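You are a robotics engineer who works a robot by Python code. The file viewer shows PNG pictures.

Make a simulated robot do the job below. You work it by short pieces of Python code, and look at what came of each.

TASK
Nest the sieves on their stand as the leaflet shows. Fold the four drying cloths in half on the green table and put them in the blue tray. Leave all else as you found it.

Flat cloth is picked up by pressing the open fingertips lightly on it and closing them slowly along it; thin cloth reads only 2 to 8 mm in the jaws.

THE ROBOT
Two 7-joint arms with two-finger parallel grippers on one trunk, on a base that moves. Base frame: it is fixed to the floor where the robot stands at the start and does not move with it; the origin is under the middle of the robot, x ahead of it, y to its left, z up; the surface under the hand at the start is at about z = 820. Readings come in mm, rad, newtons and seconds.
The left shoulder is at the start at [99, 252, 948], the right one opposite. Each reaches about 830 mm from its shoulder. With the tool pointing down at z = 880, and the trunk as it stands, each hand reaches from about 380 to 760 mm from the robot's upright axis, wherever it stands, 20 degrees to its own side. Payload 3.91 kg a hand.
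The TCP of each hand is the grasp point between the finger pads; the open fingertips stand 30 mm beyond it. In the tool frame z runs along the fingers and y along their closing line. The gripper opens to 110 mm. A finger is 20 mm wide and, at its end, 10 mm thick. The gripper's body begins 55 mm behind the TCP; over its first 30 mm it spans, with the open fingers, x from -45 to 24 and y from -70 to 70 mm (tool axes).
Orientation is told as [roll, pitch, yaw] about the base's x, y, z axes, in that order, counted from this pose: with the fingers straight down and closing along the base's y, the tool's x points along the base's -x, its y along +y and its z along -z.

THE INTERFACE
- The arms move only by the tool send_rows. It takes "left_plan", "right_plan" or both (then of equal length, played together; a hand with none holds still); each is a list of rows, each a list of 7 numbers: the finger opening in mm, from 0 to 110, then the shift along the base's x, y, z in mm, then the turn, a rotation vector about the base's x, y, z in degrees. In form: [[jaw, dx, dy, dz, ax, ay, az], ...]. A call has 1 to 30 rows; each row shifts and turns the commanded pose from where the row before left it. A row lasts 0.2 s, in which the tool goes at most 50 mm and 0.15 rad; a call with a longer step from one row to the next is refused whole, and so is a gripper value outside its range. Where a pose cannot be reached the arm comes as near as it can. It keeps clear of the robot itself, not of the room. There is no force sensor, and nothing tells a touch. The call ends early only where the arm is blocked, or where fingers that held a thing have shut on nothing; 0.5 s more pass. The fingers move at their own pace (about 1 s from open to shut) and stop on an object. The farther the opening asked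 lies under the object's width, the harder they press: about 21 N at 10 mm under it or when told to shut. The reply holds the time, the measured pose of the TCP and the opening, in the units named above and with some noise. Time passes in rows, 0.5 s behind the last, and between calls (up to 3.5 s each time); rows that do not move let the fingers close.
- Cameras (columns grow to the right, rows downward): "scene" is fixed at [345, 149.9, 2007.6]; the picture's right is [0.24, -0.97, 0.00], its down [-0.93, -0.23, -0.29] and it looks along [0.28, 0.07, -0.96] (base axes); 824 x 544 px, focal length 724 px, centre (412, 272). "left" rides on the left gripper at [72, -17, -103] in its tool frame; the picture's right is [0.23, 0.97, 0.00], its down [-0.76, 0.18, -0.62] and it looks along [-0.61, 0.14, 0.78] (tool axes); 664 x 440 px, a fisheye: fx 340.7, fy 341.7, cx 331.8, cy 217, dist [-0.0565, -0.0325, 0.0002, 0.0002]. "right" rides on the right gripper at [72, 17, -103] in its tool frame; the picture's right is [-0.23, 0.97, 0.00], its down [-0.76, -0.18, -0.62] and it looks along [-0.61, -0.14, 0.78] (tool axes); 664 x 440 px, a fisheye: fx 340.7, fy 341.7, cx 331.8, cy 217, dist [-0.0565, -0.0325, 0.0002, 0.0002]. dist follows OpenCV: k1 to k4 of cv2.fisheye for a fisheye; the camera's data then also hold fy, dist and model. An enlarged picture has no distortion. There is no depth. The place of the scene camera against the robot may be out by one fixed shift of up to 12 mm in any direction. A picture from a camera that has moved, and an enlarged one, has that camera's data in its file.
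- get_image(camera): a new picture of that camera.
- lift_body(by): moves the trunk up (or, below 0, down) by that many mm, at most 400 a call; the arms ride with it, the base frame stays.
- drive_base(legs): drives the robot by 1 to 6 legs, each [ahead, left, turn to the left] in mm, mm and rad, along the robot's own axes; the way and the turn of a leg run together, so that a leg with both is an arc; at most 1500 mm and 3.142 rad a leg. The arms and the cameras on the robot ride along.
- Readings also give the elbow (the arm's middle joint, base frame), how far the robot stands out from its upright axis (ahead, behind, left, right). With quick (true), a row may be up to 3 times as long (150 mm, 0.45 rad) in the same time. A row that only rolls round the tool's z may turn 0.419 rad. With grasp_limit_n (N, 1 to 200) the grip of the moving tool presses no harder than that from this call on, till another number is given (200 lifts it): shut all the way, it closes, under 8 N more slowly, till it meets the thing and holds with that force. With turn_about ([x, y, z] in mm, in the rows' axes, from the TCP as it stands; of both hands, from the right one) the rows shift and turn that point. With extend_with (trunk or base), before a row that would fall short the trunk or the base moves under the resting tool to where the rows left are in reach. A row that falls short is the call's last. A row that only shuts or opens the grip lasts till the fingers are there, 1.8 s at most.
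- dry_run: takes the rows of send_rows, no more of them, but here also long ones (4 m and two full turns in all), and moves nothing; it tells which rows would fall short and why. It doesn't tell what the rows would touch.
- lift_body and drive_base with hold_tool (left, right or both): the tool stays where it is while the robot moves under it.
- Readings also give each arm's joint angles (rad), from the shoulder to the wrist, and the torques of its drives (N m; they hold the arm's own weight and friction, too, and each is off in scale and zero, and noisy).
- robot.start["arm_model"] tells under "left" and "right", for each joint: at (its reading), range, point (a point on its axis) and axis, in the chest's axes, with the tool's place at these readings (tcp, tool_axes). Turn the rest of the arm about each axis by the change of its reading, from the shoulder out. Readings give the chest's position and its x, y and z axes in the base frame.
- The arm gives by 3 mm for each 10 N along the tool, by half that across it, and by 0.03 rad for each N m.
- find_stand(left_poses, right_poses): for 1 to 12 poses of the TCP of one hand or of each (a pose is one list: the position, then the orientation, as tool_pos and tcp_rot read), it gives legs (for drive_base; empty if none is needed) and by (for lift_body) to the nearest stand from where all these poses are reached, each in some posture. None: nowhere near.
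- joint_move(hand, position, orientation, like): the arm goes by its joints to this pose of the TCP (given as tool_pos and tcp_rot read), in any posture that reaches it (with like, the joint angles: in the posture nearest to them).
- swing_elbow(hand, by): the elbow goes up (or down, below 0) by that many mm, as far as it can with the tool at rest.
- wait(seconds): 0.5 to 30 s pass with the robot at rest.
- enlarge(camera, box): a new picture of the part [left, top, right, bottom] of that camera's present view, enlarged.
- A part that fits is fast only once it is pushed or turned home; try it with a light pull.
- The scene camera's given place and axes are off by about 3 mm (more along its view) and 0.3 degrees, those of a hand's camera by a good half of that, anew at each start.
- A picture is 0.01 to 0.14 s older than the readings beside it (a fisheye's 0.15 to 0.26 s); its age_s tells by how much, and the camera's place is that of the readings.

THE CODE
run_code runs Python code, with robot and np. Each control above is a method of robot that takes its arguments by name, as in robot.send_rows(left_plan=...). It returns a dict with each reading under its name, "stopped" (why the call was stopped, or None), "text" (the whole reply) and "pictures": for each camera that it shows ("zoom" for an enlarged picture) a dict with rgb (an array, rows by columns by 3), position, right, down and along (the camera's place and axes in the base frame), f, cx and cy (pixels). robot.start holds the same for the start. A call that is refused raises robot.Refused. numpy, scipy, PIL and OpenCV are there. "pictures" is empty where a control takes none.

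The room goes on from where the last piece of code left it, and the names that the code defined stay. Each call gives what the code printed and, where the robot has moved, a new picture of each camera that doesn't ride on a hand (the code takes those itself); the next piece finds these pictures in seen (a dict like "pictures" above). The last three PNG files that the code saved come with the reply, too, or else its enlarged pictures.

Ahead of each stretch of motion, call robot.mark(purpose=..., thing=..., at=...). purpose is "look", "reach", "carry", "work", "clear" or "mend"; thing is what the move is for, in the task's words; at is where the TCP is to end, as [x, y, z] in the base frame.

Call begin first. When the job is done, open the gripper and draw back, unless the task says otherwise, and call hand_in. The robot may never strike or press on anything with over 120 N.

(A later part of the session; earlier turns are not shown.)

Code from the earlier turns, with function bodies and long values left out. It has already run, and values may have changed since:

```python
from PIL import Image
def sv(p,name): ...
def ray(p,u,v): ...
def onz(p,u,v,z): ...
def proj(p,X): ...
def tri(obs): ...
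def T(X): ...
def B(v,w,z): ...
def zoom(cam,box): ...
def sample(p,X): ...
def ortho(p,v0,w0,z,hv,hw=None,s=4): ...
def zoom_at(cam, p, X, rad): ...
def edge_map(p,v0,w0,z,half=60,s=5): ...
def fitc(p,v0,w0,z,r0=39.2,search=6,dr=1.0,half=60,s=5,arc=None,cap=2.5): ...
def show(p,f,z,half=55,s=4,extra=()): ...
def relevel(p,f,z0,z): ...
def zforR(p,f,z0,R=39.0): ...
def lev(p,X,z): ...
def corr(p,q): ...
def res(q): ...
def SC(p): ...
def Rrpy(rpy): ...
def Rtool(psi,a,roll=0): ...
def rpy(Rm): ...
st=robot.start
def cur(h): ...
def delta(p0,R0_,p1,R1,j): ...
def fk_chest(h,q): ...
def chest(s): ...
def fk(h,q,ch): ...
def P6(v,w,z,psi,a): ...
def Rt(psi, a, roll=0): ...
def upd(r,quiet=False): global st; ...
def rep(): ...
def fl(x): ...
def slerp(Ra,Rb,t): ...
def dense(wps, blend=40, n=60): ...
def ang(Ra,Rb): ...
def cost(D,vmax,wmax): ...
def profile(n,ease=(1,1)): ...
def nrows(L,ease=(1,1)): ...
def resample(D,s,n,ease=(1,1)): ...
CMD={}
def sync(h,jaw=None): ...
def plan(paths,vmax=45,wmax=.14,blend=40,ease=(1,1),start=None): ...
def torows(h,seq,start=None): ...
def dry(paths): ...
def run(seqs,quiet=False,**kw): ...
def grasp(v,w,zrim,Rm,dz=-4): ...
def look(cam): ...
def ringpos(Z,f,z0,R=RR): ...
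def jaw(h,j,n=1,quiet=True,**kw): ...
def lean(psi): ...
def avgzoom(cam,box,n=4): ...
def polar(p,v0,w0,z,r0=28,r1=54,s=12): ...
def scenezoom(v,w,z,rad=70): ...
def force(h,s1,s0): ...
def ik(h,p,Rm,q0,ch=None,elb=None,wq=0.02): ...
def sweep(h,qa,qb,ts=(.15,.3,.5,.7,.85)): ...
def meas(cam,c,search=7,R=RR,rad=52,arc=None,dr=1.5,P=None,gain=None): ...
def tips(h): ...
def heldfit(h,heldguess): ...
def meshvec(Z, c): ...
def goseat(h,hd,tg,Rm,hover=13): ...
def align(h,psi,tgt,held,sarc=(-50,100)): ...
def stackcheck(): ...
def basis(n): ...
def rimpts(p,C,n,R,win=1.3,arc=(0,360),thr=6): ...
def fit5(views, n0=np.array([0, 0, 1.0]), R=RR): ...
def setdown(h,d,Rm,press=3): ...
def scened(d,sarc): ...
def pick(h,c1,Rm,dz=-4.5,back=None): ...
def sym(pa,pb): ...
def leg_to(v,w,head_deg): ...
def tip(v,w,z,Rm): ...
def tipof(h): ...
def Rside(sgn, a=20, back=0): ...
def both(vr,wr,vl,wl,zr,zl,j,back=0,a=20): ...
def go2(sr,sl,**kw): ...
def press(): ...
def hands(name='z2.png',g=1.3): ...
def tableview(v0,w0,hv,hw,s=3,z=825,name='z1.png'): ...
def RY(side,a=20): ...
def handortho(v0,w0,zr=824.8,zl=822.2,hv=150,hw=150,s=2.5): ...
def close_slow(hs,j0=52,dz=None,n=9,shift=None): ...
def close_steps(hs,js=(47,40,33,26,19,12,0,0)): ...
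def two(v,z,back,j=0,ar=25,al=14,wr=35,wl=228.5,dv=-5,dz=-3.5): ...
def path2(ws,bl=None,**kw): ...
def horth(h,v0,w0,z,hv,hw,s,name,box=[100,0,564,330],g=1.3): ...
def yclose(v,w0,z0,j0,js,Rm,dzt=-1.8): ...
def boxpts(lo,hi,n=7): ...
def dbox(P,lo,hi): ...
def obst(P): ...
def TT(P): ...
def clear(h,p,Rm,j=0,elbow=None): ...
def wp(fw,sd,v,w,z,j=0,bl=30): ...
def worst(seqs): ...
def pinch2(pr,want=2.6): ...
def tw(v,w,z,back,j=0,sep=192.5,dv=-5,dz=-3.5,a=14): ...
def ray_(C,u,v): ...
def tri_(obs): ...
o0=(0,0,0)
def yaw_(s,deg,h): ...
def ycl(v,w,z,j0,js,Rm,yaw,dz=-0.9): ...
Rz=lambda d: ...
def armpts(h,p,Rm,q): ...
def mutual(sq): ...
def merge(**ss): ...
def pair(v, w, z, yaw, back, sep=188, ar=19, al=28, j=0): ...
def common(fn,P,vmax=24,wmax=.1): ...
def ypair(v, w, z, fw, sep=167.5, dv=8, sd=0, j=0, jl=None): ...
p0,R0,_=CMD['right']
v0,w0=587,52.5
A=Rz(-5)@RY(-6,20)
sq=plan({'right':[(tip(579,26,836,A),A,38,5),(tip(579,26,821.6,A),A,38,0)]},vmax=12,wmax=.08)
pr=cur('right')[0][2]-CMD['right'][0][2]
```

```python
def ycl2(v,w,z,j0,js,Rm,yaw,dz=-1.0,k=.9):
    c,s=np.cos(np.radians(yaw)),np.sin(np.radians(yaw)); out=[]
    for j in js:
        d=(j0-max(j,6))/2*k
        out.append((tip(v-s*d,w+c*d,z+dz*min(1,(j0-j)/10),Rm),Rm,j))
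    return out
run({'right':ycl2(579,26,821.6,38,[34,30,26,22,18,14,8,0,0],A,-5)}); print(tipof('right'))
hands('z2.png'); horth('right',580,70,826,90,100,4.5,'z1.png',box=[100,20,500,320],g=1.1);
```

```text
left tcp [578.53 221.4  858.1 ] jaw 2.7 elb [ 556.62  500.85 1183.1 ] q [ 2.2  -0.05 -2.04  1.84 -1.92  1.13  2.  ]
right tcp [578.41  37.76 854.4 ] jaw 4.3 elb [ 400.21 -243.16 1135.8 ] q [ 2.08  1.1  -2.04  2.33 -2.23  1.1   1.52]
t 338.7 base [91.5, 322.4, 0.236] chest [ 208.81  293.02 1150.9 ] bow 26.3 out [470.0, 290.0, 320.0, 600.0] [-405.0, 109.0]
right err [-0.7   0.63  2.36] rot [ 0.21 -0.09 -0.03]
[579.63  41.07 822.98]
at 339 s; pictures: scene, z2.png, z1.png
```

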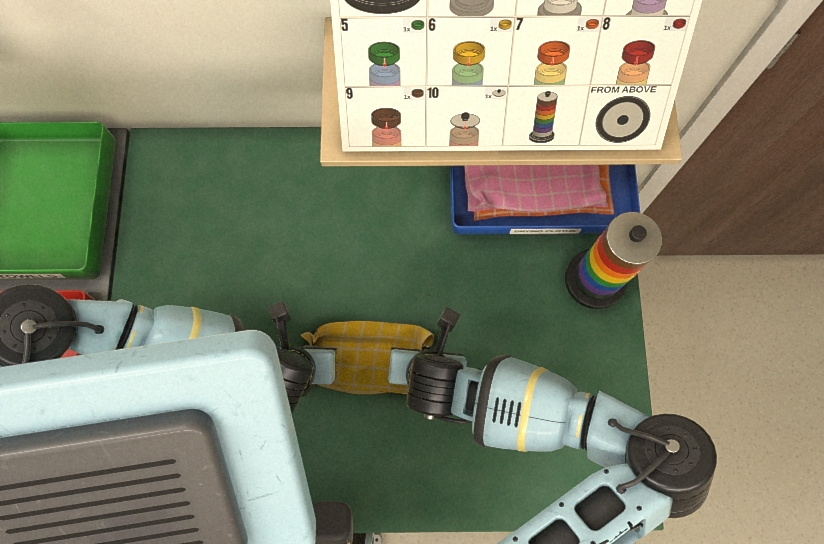

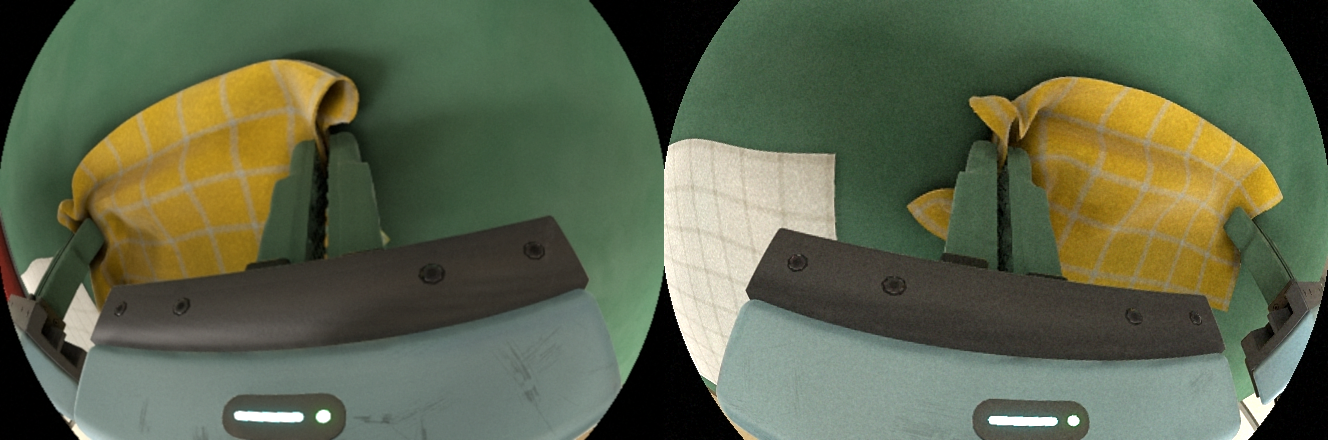

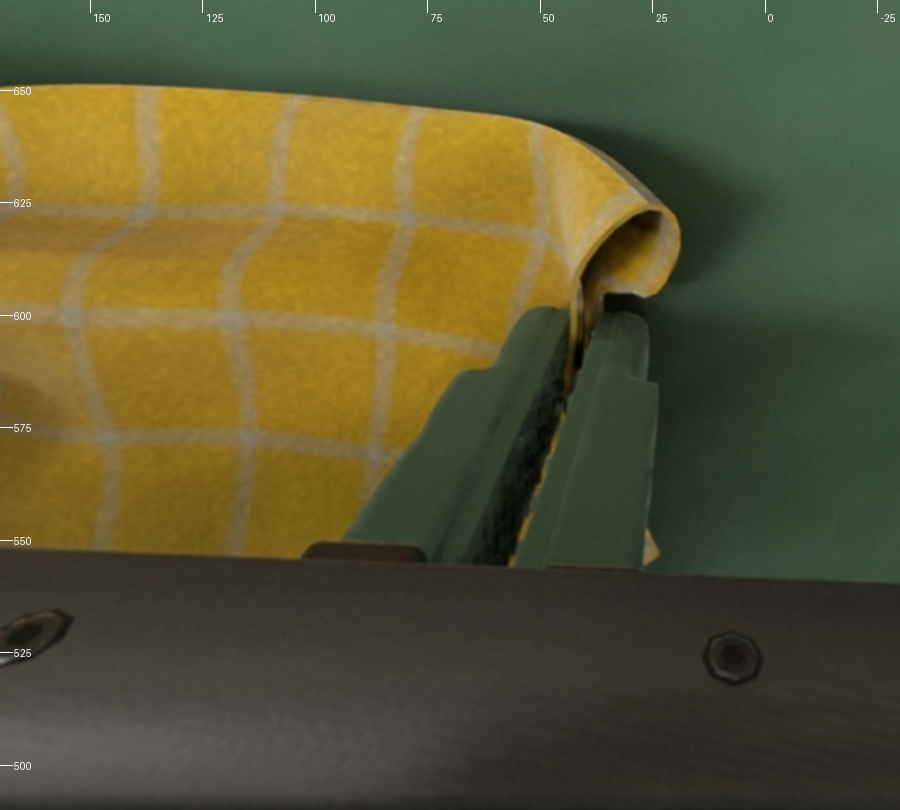

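```python
def ypair2(v,w,z,fw,sep,dv,sr,sl):
    A=Rz(-4)@RY(sr,fw); Bm=Rz(-2)@RY(sl,fw)
    return (tip(v+dv,w-sep,z+4,A),A,0),(tip(v,w,z,Bm),Bm,0)
sq=common(ypair2,[(579,220,821,20,179.5,1,-5,3),(586,221,830,25,183,2,-4,3),(620,224,833,30,184,4,-3,3),(705,232,833,30,184,6,-3,3)],vmax=20)
t=dry(sq); m=mutual(sq); print(len(sq['left']),t,min(m)); assert 'every row' in t and min(m)>20
robot.mark(purpose='carry',thing='yellow drying cloth',at=fl(ypair2(877,245,830,28,184,10,0,0)[0][0]))
run(sq); tableview(705,140,110,170,s=3,name='z3.png'); hands('z2.png')
```

```text
9 every row is in reach 49
left tcp [699.06 233.92 866.1 ] jaw 2.7 elb [ 557.83  509.93 1182.1 ] q [ 2.19 -0.02 -2.11  1.57 -1.99  1.03  1.81]
right tcp [704.07  47.66 868.2 ] jaw 3.6 elb [ 457.63 -198.86 1147.  ] q [ 2.1   0.88 -2.01  1.99 -2.24  1.01  1.45]
t 341.1 base [91.5, 322.4, 0.236] chest [ 208.68  292.95 1151.7 ] bow 26.2 out [570.0, 290.0, 320.0, 560.0] [-405.0, 109.0]
right err [-0.5   0.83  0.26] rot [0.23 0.31 0.1 ]
left err [0.34 0.07 2.16] rot [0.18 0.21 0.11]
at 341 s; pictures: scene, z3.png, z2.png
```

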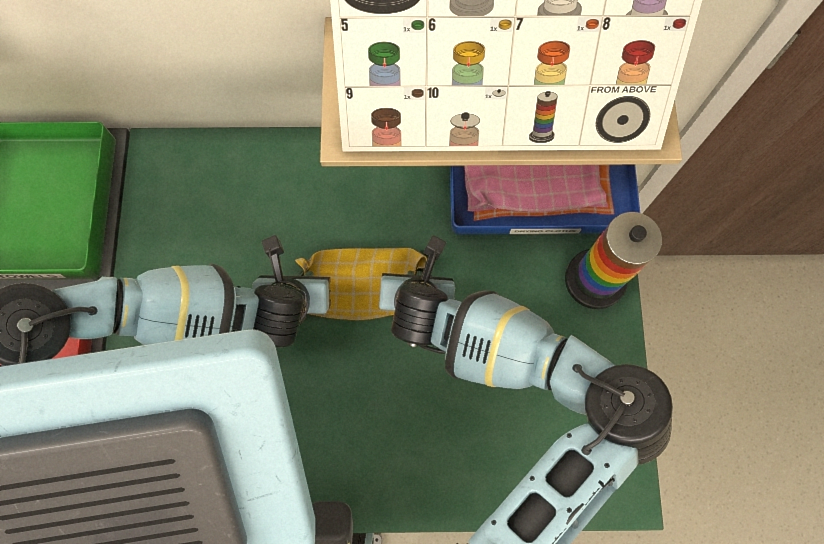

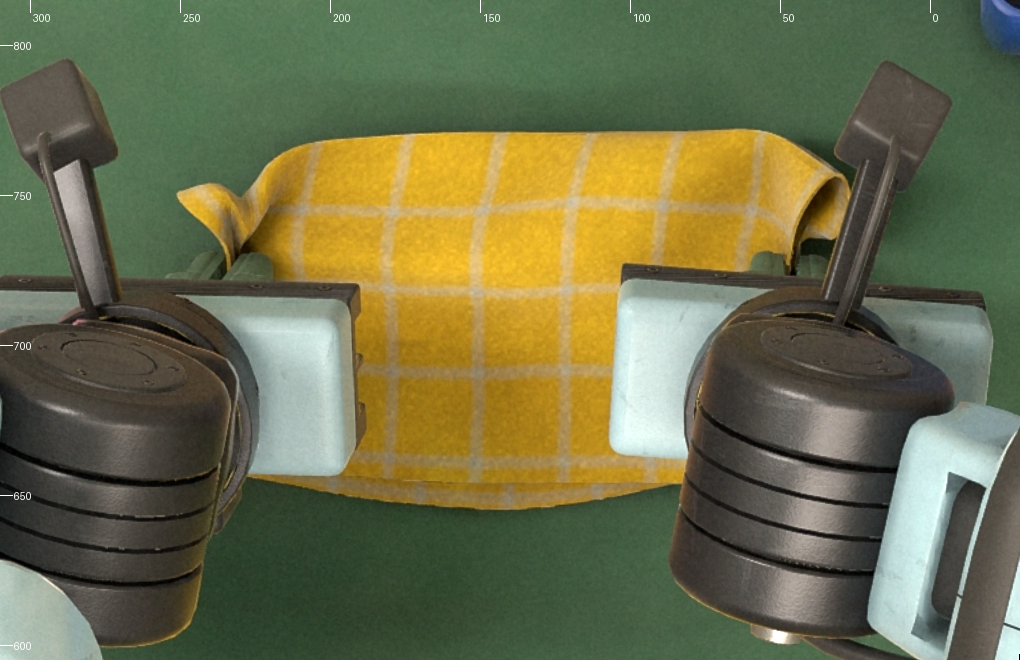

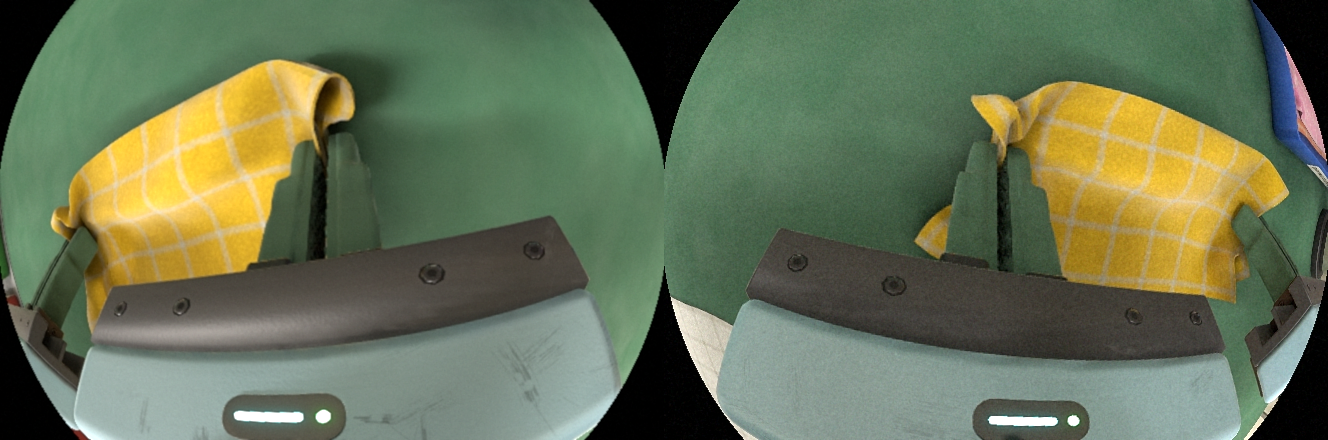

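```python
sq=common(ypair2,[(705,232,833,30,184,6,-3,3),(850,249,833,30,184,8,-3,3),(878,252,824,26,184,8,-2,0)],vmax=24)
t=dry(sq); m=mutual(sq); print(len(sq['left']),t,min(m)); worst(sq); assert 'every row' in t and min(m)>20
run(sq); print(tipof('right'),tipof('left')); tableview(860,150,110,170,s=3,name='z3.png'); hands('z2.png')
```

```text
9 every row is in reach 44
right {'shelf': (34, 'wrist'), 'brk': (61, 'wrist'), 'tray': (21, 'body'), 'stack': (139, 'fore'), 'floor': (61, 'body')}
left {'shelf': (64, 'wrist'), 'brk': (98, 'wrist'), 'tray': (195, 'body'), 'stack': (386, 'body'), 'floor': (64, 'body')}
left tcp [871.25 251.57 857.9 ] jaw 2.7 elb [ 533.45  420.15 1092.9 ] q [ 1.91 -0.3  -1.97  0.38 -1.6   0.97  0.77]
right tcp [881.14  67.19 859.6 ] jaw 3.6 elb [ 538.03  -74.22 1119.9 ] q [ 1.98  0.43 -1.89  1.05 -1.75  0.9   0.83]
t 343.4 base [91.5, 322.4, 0.236] chest [ 208.64  292.75 1151.8 ] bow 26.2 out [760.0, 290.0, 320.0, 440.0] [-405.0, 109.0]
right err [-0.63 -0.01  0.27] rot [0.3  0.13 0.03]
left err [-2.59 -0.58  2.55] rot [-0.18 -0.4   0.1 ]
[885.34  68.17 828.27] [875.6  251.28 826.58]
at 344 s; pictures: scene, z3.png, z2.png
```

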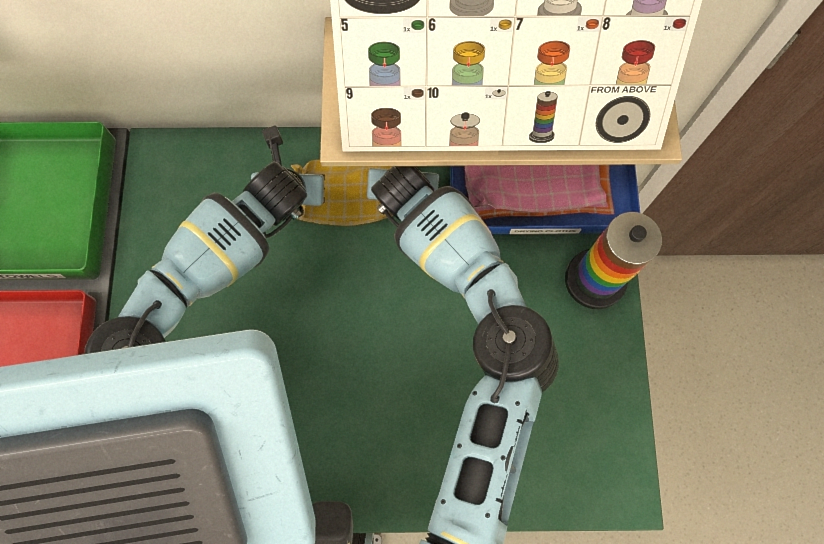

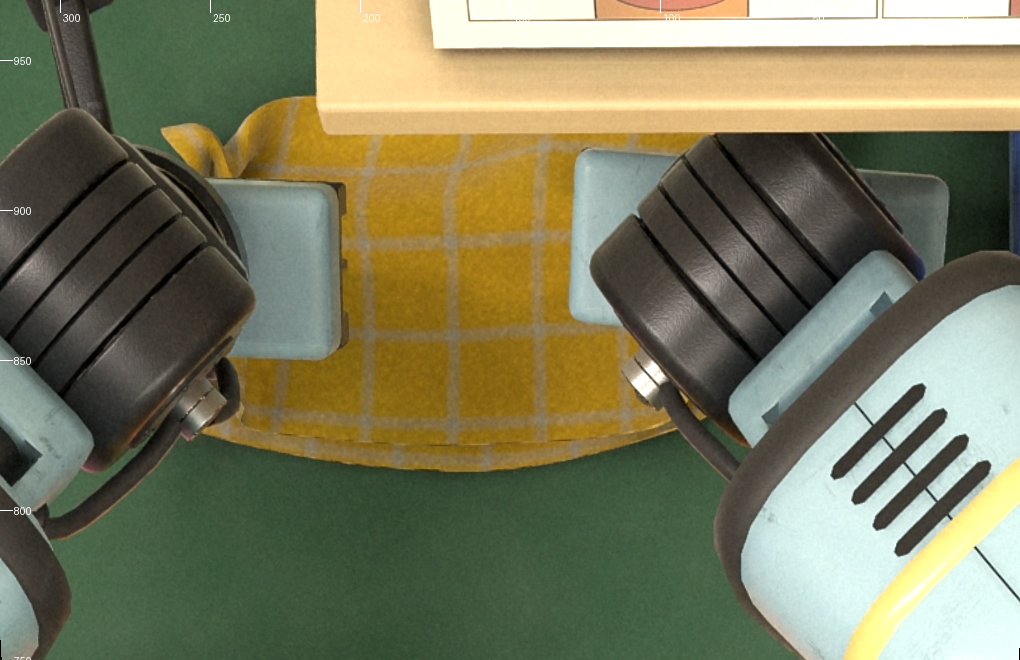

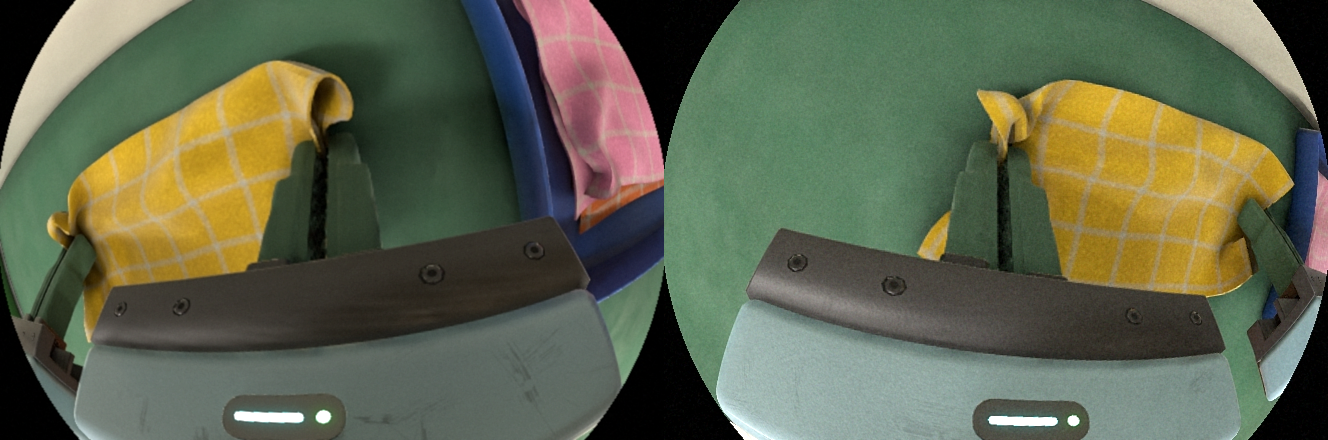

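```python
for v in (458,):
  for a in (14,):
    for z in (852,820):
      sr_,sl_=both(v+5,320,v,526,z,z-3,54,0,a)
      for h,s in (('right',sr_),('left',sl_)):
        q,e=ik(h,s[0],s[1],np.array(st[h+'_joint angles'])); print(h,z,np.round(q,2),round(e,3),np.round(T(fk(h,q,chest(st))[2][3])),clear(h,*s)[0])
Bm=Rside(-1,14,0)
sl=plan({'left':[(tip(800,330,890,slerp(CMD['left'][1],Bm,.2)),slerp(CMD['left'][1],Bm,.2),44,40),(tip(458,526,860,Bm),Bm,54,0)]},vmax=40)
print(len(sl['left']),dry(sl))
```

```text
right 852 [ 2.13  0.2  -1.92  2.21 -1.8   1.03  0.48] 0.0 [ 556.   -0. 1168.] 343
left 852 [ 2.57  1.07 -2.55  2.49 -1.68  0.85 -0.29] 1.299 [ 391.  828. 1212.] 244
right 820 [ 2.08  0.18 -1.98  2.17 -1.88  1.    0.49] 0.0 [ 557.    5. 1148.] 352
left 820 [ 2.45  1.06 -2.55  2.49 -1.89  0.81 -0.17] 0.42 [ 401.  826. 1193.] 256
15 left hand would fall short: row 14, 15 (row 14: joint 4 at its end (1 is at the shoulder); short by 18.0 mm and 0.052 rad; the last pose is in reach with the trunk moved by 50.0 mm; with extend_with the robot looks for a place from which the rows are in reach)
at 344 s; pictures: scene
```

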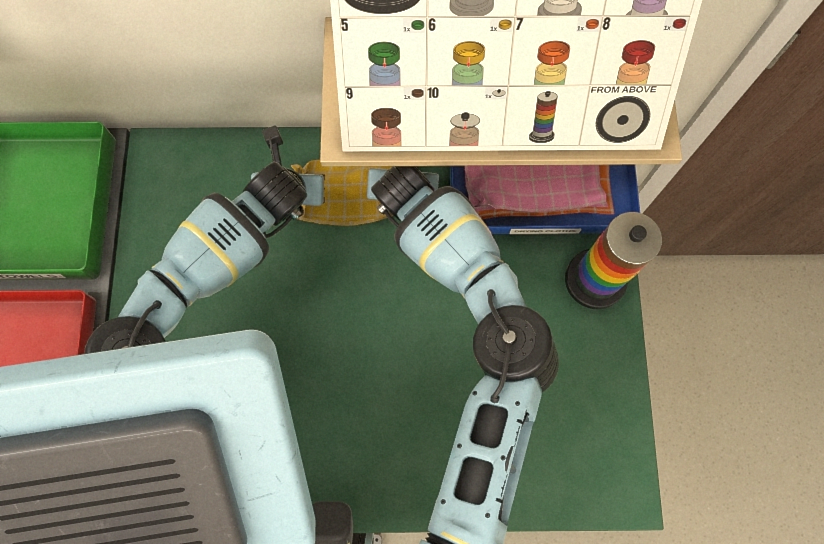

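```python
p0,R0,_=CMD['left']; Rb_=Rz(-2)@RY(0,28); Bm=Rside(-1,14,0); Bmid=slerp(Rb_,Bm,.3)
op=[(p0,R0,14),(tip(877,262,823,Rb_),Rb_,30),(tip(876,274,822.5,Rb_),Rb_,38),(tip(875,289,822.5,Rb_),Rb_,38),(tip(874,303,824,Rb_),Rb_,38)]
sl=plan({'left':[(tip(866,325,852,Rb_),Rb_,38,12),(tip(770,420,890,Bmid),Bmid,38,50),(tip(578,538,868,Bm),Bm,38,0)]},vmax=40,wmax=.14,start={'left':op[-1]})['left']
sq={'left':op+list(sl)}; t=dry(sq); m=mutual(sq); print(len(sq['left']),t,min(m)); assert 'every row' in t and min(m)>20
robot.mark(purpose='clear',thing='yellow drying cloth',at=fl(sq['left'][-1][0]))
run(sq); print(tipof('right'),tipof('left')); tableview(860,170,110,170,s=3,name='z3.png'); hands('z2.png')
```

```text
19 every row is in reach 44
left tcp [575.96 535.31 902.5 ] jaw 38.2 elb [ 408.51  822.76 1182.9 ] q [ 2.34  1.07 -2.13  2.16 -1.46  1.03 -0.57]
right tcp [881.36  67.65 860.  ] jaw 3.6 elb [ 538.87  -74.54 1120.8 ] q [ 1.99  0.43 -1.9   1.05 -1.75  0.9   0.83]
t 348.3 base [91.5, 322.4, 0.236] chest [ 208.85  293.21 1151.  ] bow 26.3 out [760.0, 290.0, 610.0, 440.0] [-405.0, 109.0]
left err [-2.04 -0.24  2.97] rot [-0.62 -0.04  0.06]
[885.62  68.6  828.68] [575.9  537.42 870.95]
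at 348 s; pictures: scene, z3.png, z2.png
```

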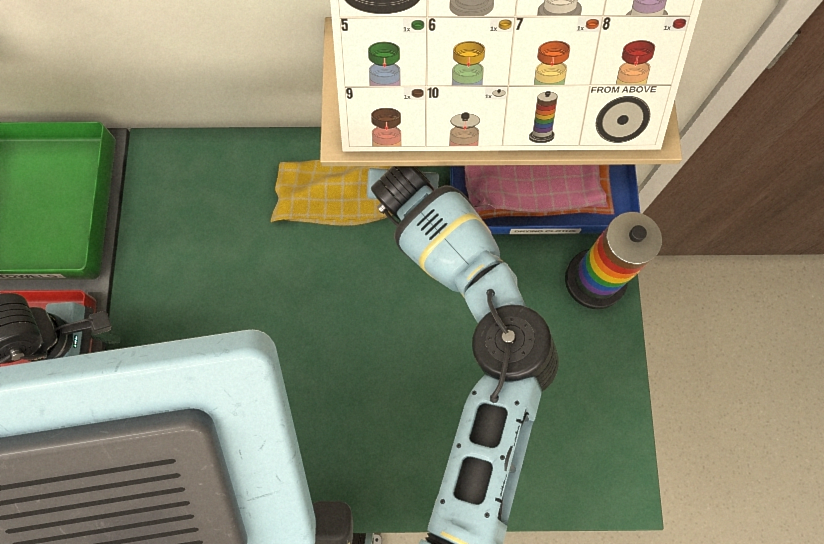

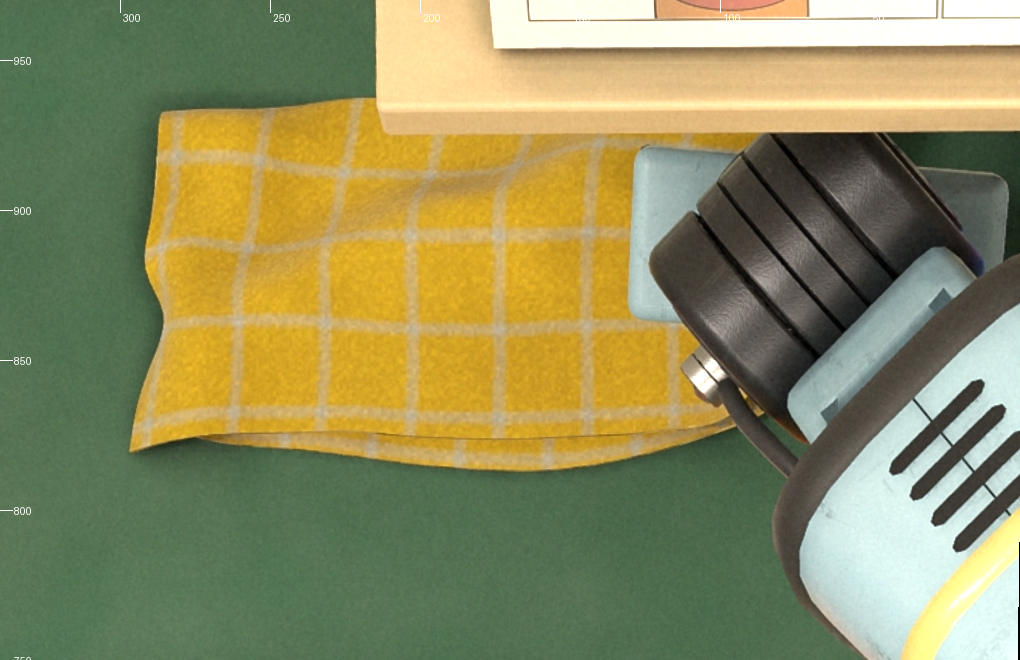

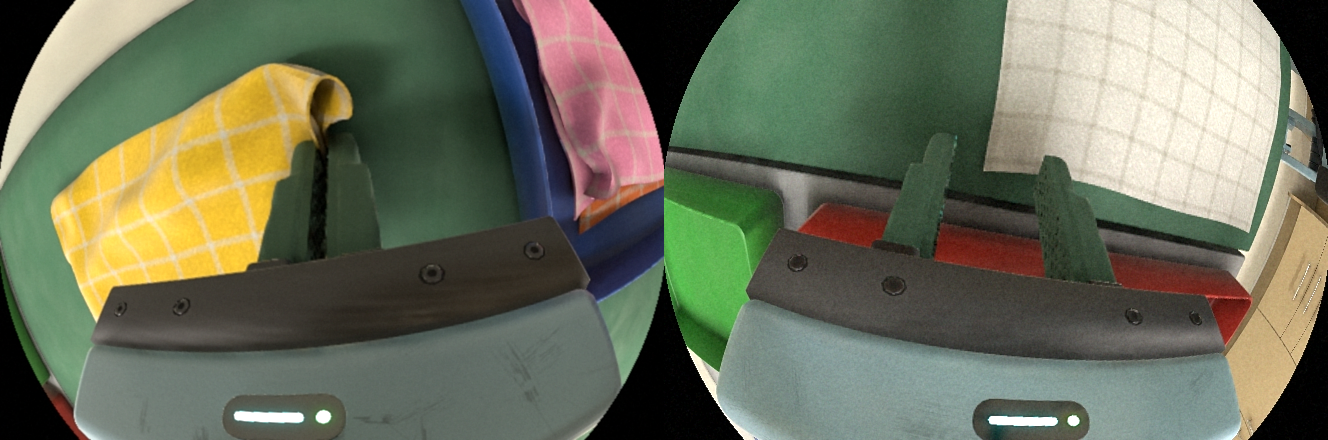

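```python
ws=[wp(35,12,887,58,864,bl=15),wp(40,29,888,28,899,bl=12),wp(40,39,892,-38,915),wp(37,40,897,-132,910),wp(32,40,899,-200,894),wp(27,39,897,-260,864,bl=0)]
sq=plan({'right':ws},vmax=20,wmax=.1); t=dry(sq); worst(sq); assert 'every row' in t
robot.mark(purpose='carry',thing='yellow drying cloth',at=fl(ws[-1][0]))
run(sq); print(tipof('right'))
hands('z2.png'); tableview(850,-150,130,220,s=3,name='z3.png'); horth('right',890,-150,840,110,170,3,'z1.png',box=[0,20,420,440]);
```

```text
right {'shelf': (19, 'wrist'), 'brk': (23, 'cam'), 'tray': (16, 'body'), 'stack': (29, 'fore'), 'floor': (40, 'body')}
left tcp [576.08 535.39 902.6 ] jaw 38.2 elb [ 408.51  822.76 1182.9 ] q [ 2.34  1.07 -2.13  2.16 -1.46  1.04 -0.56]
right tcp [ 891.79 -239.86  888.2 ] jaw 3.6 elb [ 513.15 -128.12 1119.  ] q [ 2.    0.6  -2.07  0.75 -2.05  0.89  0.36]
t 353.4 base [91.5, 322.4, 0.236] chest [ 209.05  293.17 1150.6 ] bow 26.3 out [770.0, 290.0, 610.0, 550.0] [-405.0, 109.0]
right err [-0.5   0.46 -0.1 ] rot [0.2  0.16 0.13]
[ 896.5  -259.43  863.81]
at 354 s; pictures: scene, z2.png, z3.png, z1.png
```

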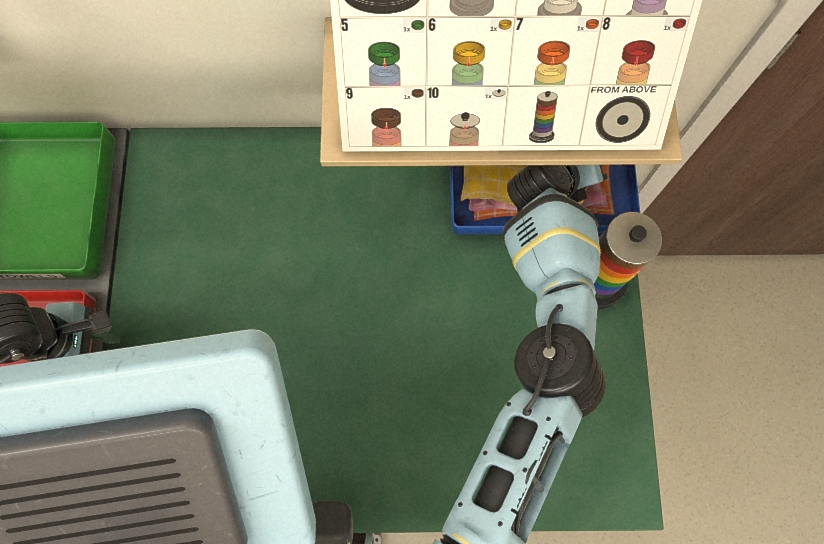

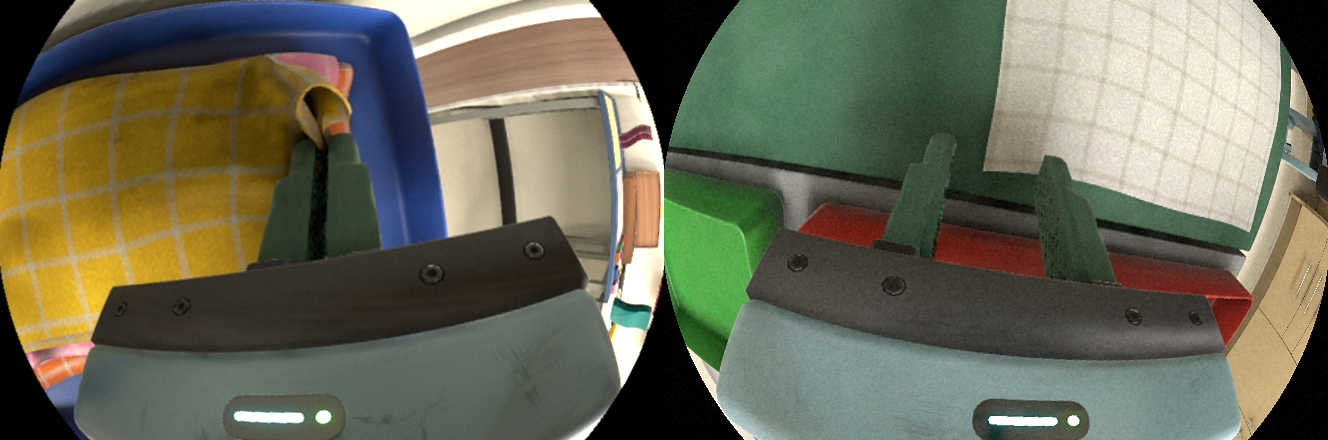

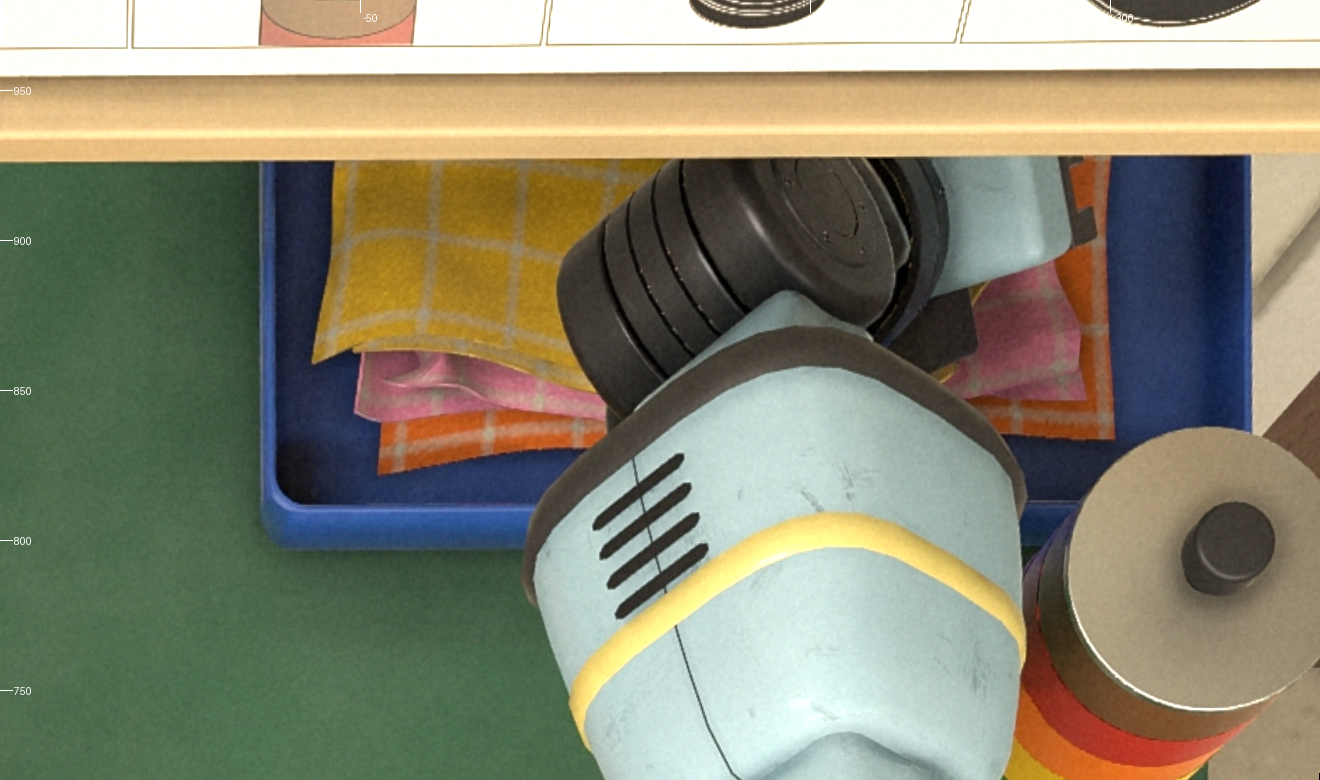

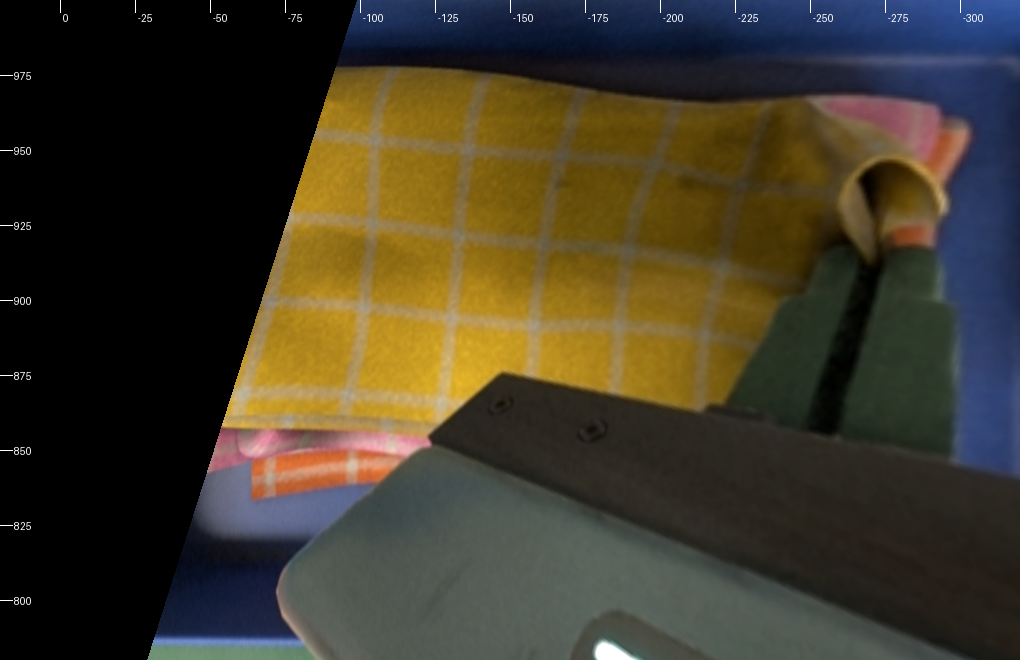

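```python
Z=horth('left',470,430,821,160,160,3,'z1.png',box=[200,0,664,300],g=1.0)
Z=horth('left',570,520,821,45,60,8,'z2.png',box=[260,60,440,240],g=1.0)
```

```text
at 354 s; pictures: z1.png, z2.png
```

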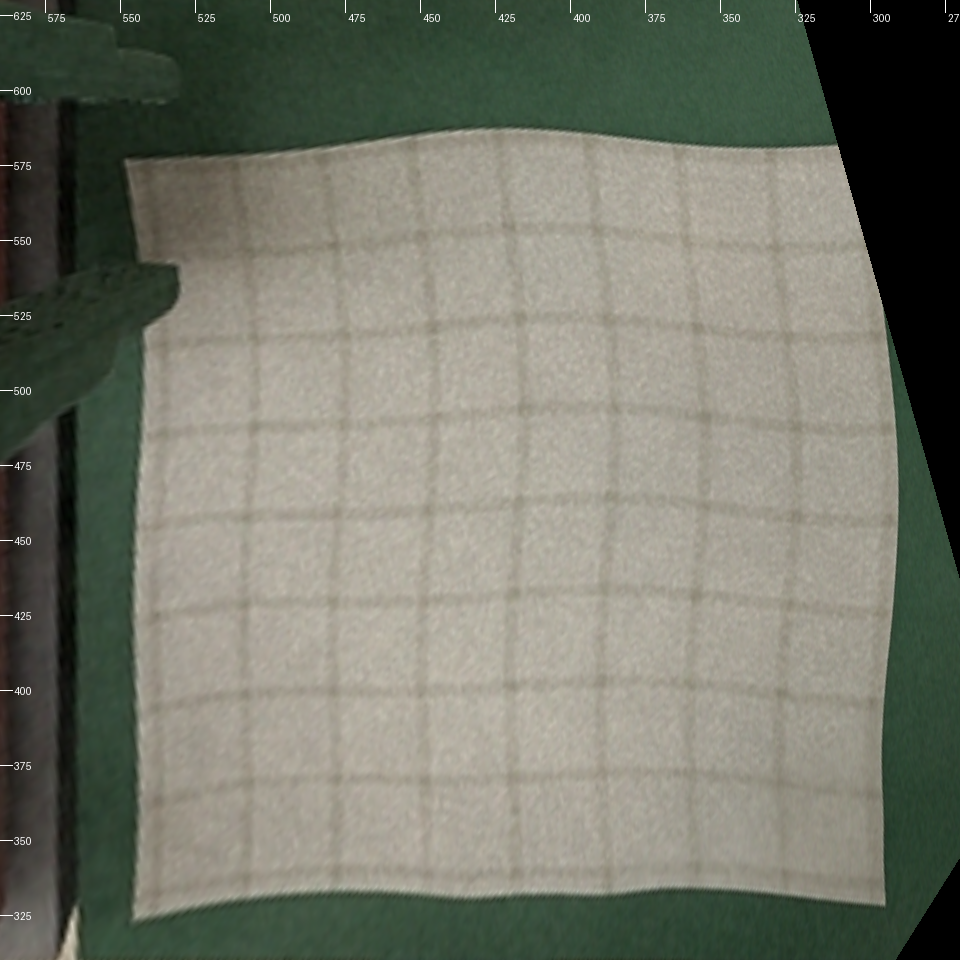

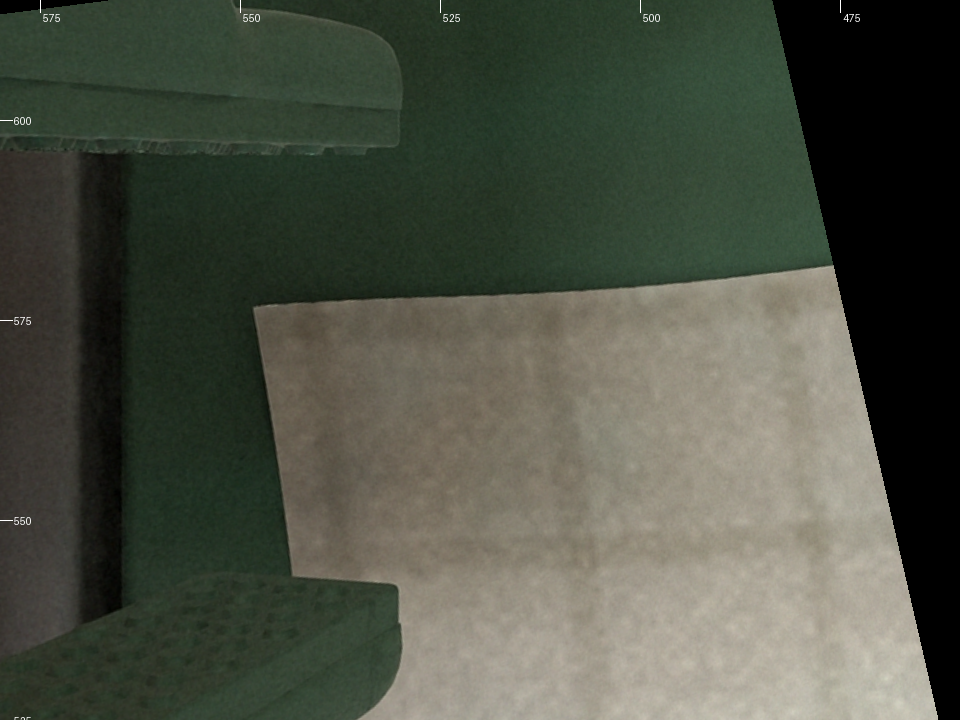

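```python
ZA=SC(zoom('scene',[60,270,120,320])); Image.fromarray(ZA['rgb']).save('z1.png')
ZB=zoom('left',[110,170,210,270]); Image.fromarray(np.clip(ZB['rgb']*1.5,0,255).astype(np.uint8)).save('z2.png')
```

```text
at 354 s; pictures: z1.png, z2.png
```

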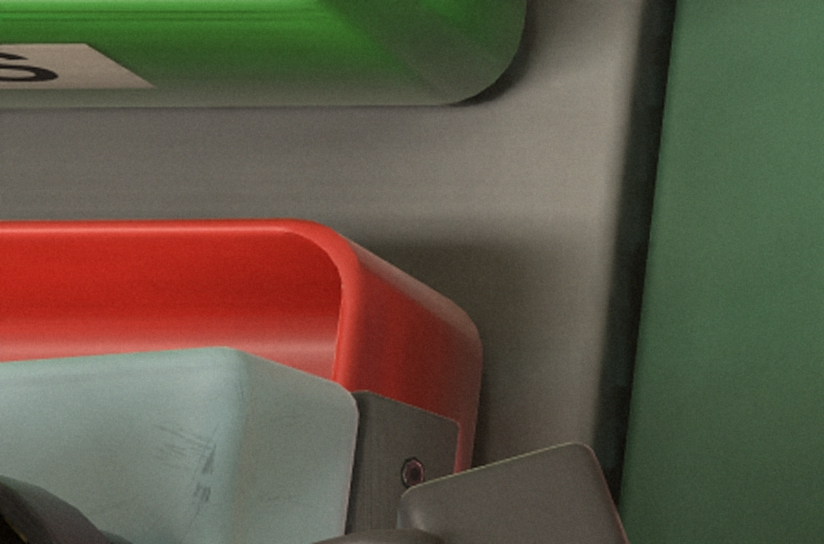

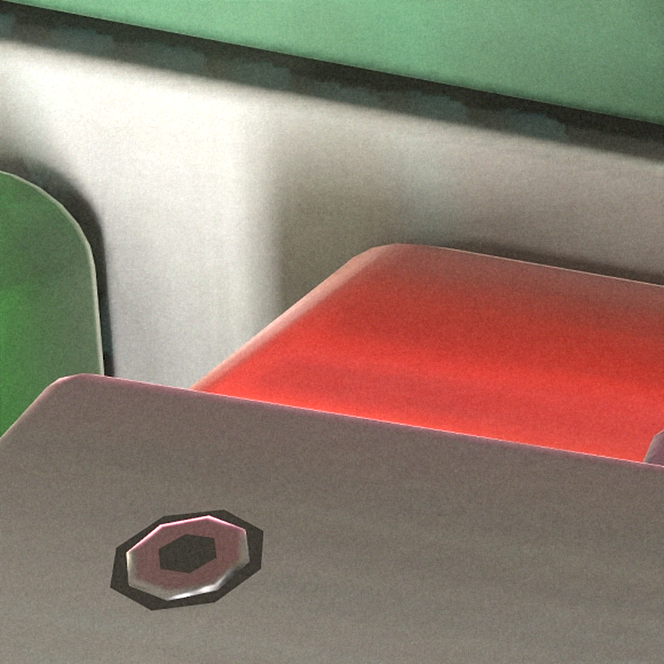

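```python
Xb,r=tri_([(ZA,(468,318),o0),(ZB,(383,248),(0,2,-3))]); print(Xb,r)
o,d=ray_(ZA,338,232)
for z in range(840,920,10): print(z,np.round(T(o+d*(z-o[2])/d[2])))
o,d=ray_(ZA,468,318)
for z in range(780,840,10): print('b',z,np.round(T(o+d*(z-o[2])/d[2])))
for a in (14,6):
    Bm=Rside(-1,a,0); p=tip(563,538,817,Bm); P=TT(boxpts((-45,-70,-115),(24,70,-55),2)@Bm.T+p); print(a,np.round(P).tolist())
```

```text
[686. 594. 807.] [2.3, 2.3]
840 [692. 598. 840.]
850 [689. 593. 850.]
860 [686. 589. 860.]
870 [684. 584. 870.]
880 [681. 580. 880.]
890 [678. 575. 890.]
900 [675. 570. 900.]
910 [673. 566. 910.]
b 780 [694. 603. 780.]
b 790 [691. 599. 790.]
b 800 [689. 594. 800.]
b 810 [686. 590. 810.]
b 820 [683. 585. 820.]
b 830 [681. 581. 830.]
14 [[633.0, 607.0, 949.0], [633.0, 593.0, 891.0], [633.0, 540.0, 966.0], [633.0, 526.0, 908.0], [493.0, 607.0, 949.0], [493.0, 593.0, 891.0], [493.0, 540.0, 966.0], [493.0, 526.0, 908.0]]
6 [[633.0, 588.0, 958.0], [633.0, 582.0, 898.0], [633.0, 519.0, 965.0], [633.0, 513.0, 905.0], [493.0, 588.0, 958.0], [493.0, 582.0, 898.0], [493.0, 519.0, 965.0], [493.0, 513.0, 905.0]]
at 354 s; pictures: none, as the robot has not moved
```

```python
p0,R0,_=CMD['right']; A=Rside(1,14,0); Am=slerp(RY(8,30),A,.45)
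sr=plan({'right':[wp(31,38,897,-245,892,30,12),wp(38,36,885,-120,912,30,40),wp(34,14,780,30,915,34,50),(tip(670,190,900,Am),Am,38,50),(tip(580,308,866,A),A,38,0)]},vmax=40,wmax=.14,start={'right':(p0,R0,30)})['right']
sq={'right':[(p0,R0,30)]+list(sr)}; t=dry(sq); m=mutual(sq); print(len(sq['right']),t,min(m)); worst(sq); assert 'every row' in t and min(m)>25
robot.mark(purpose='clear',thing='yellow drying cloth',at=fl(sq['right'][-1][0]))
run(sq); print(tipof('right'),tipof('left'))
tableview(850,-160,110,200,s=3.2,name='z3.png'); hands('z2.png'); horth('right',570,330,824,45,60,8,'z1.png',box=[230,60,410,240],g=1.0);
```

```text
23 every row is in reach 78
right {'shelf': (14, 'cam'), 'brk': (58, 'body'), 'tray': (16, 'body'), 'stack': (29, 'fore'), 'floor': (40, 'body')}
left tcp [576.08 535.39 902.6 ] jaw 38.2 elb [ 408.63  822.83 1183.9 ] q [ 2.34  1.07 -2.13  2.16 -1.46  1.03 -0.56]
right tcp [579.51 310.27 897.4 ] jaw 35.8 elb [ 550.32  -32.04 1161.9 ] q [ 2.11  0.3  -1.85  1.89 -1.57  1.06  0.  ]
t 358.9 base [91.5, 322.4, 0.236] chest [ 208.83  293.12 1151.4 ] bow 26.2 out [470.0, 290.0, 610.0, 380.0] [-405.0, 109.0]
right err [-0.49 -0.17 -0.13] rot [-0.07  0.21  0.07]
[579.39 307.82 865.87] [576.02 537.56 871.05]
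at 359 s; pictures: scene, z3.png, z2.png, z1.png
```

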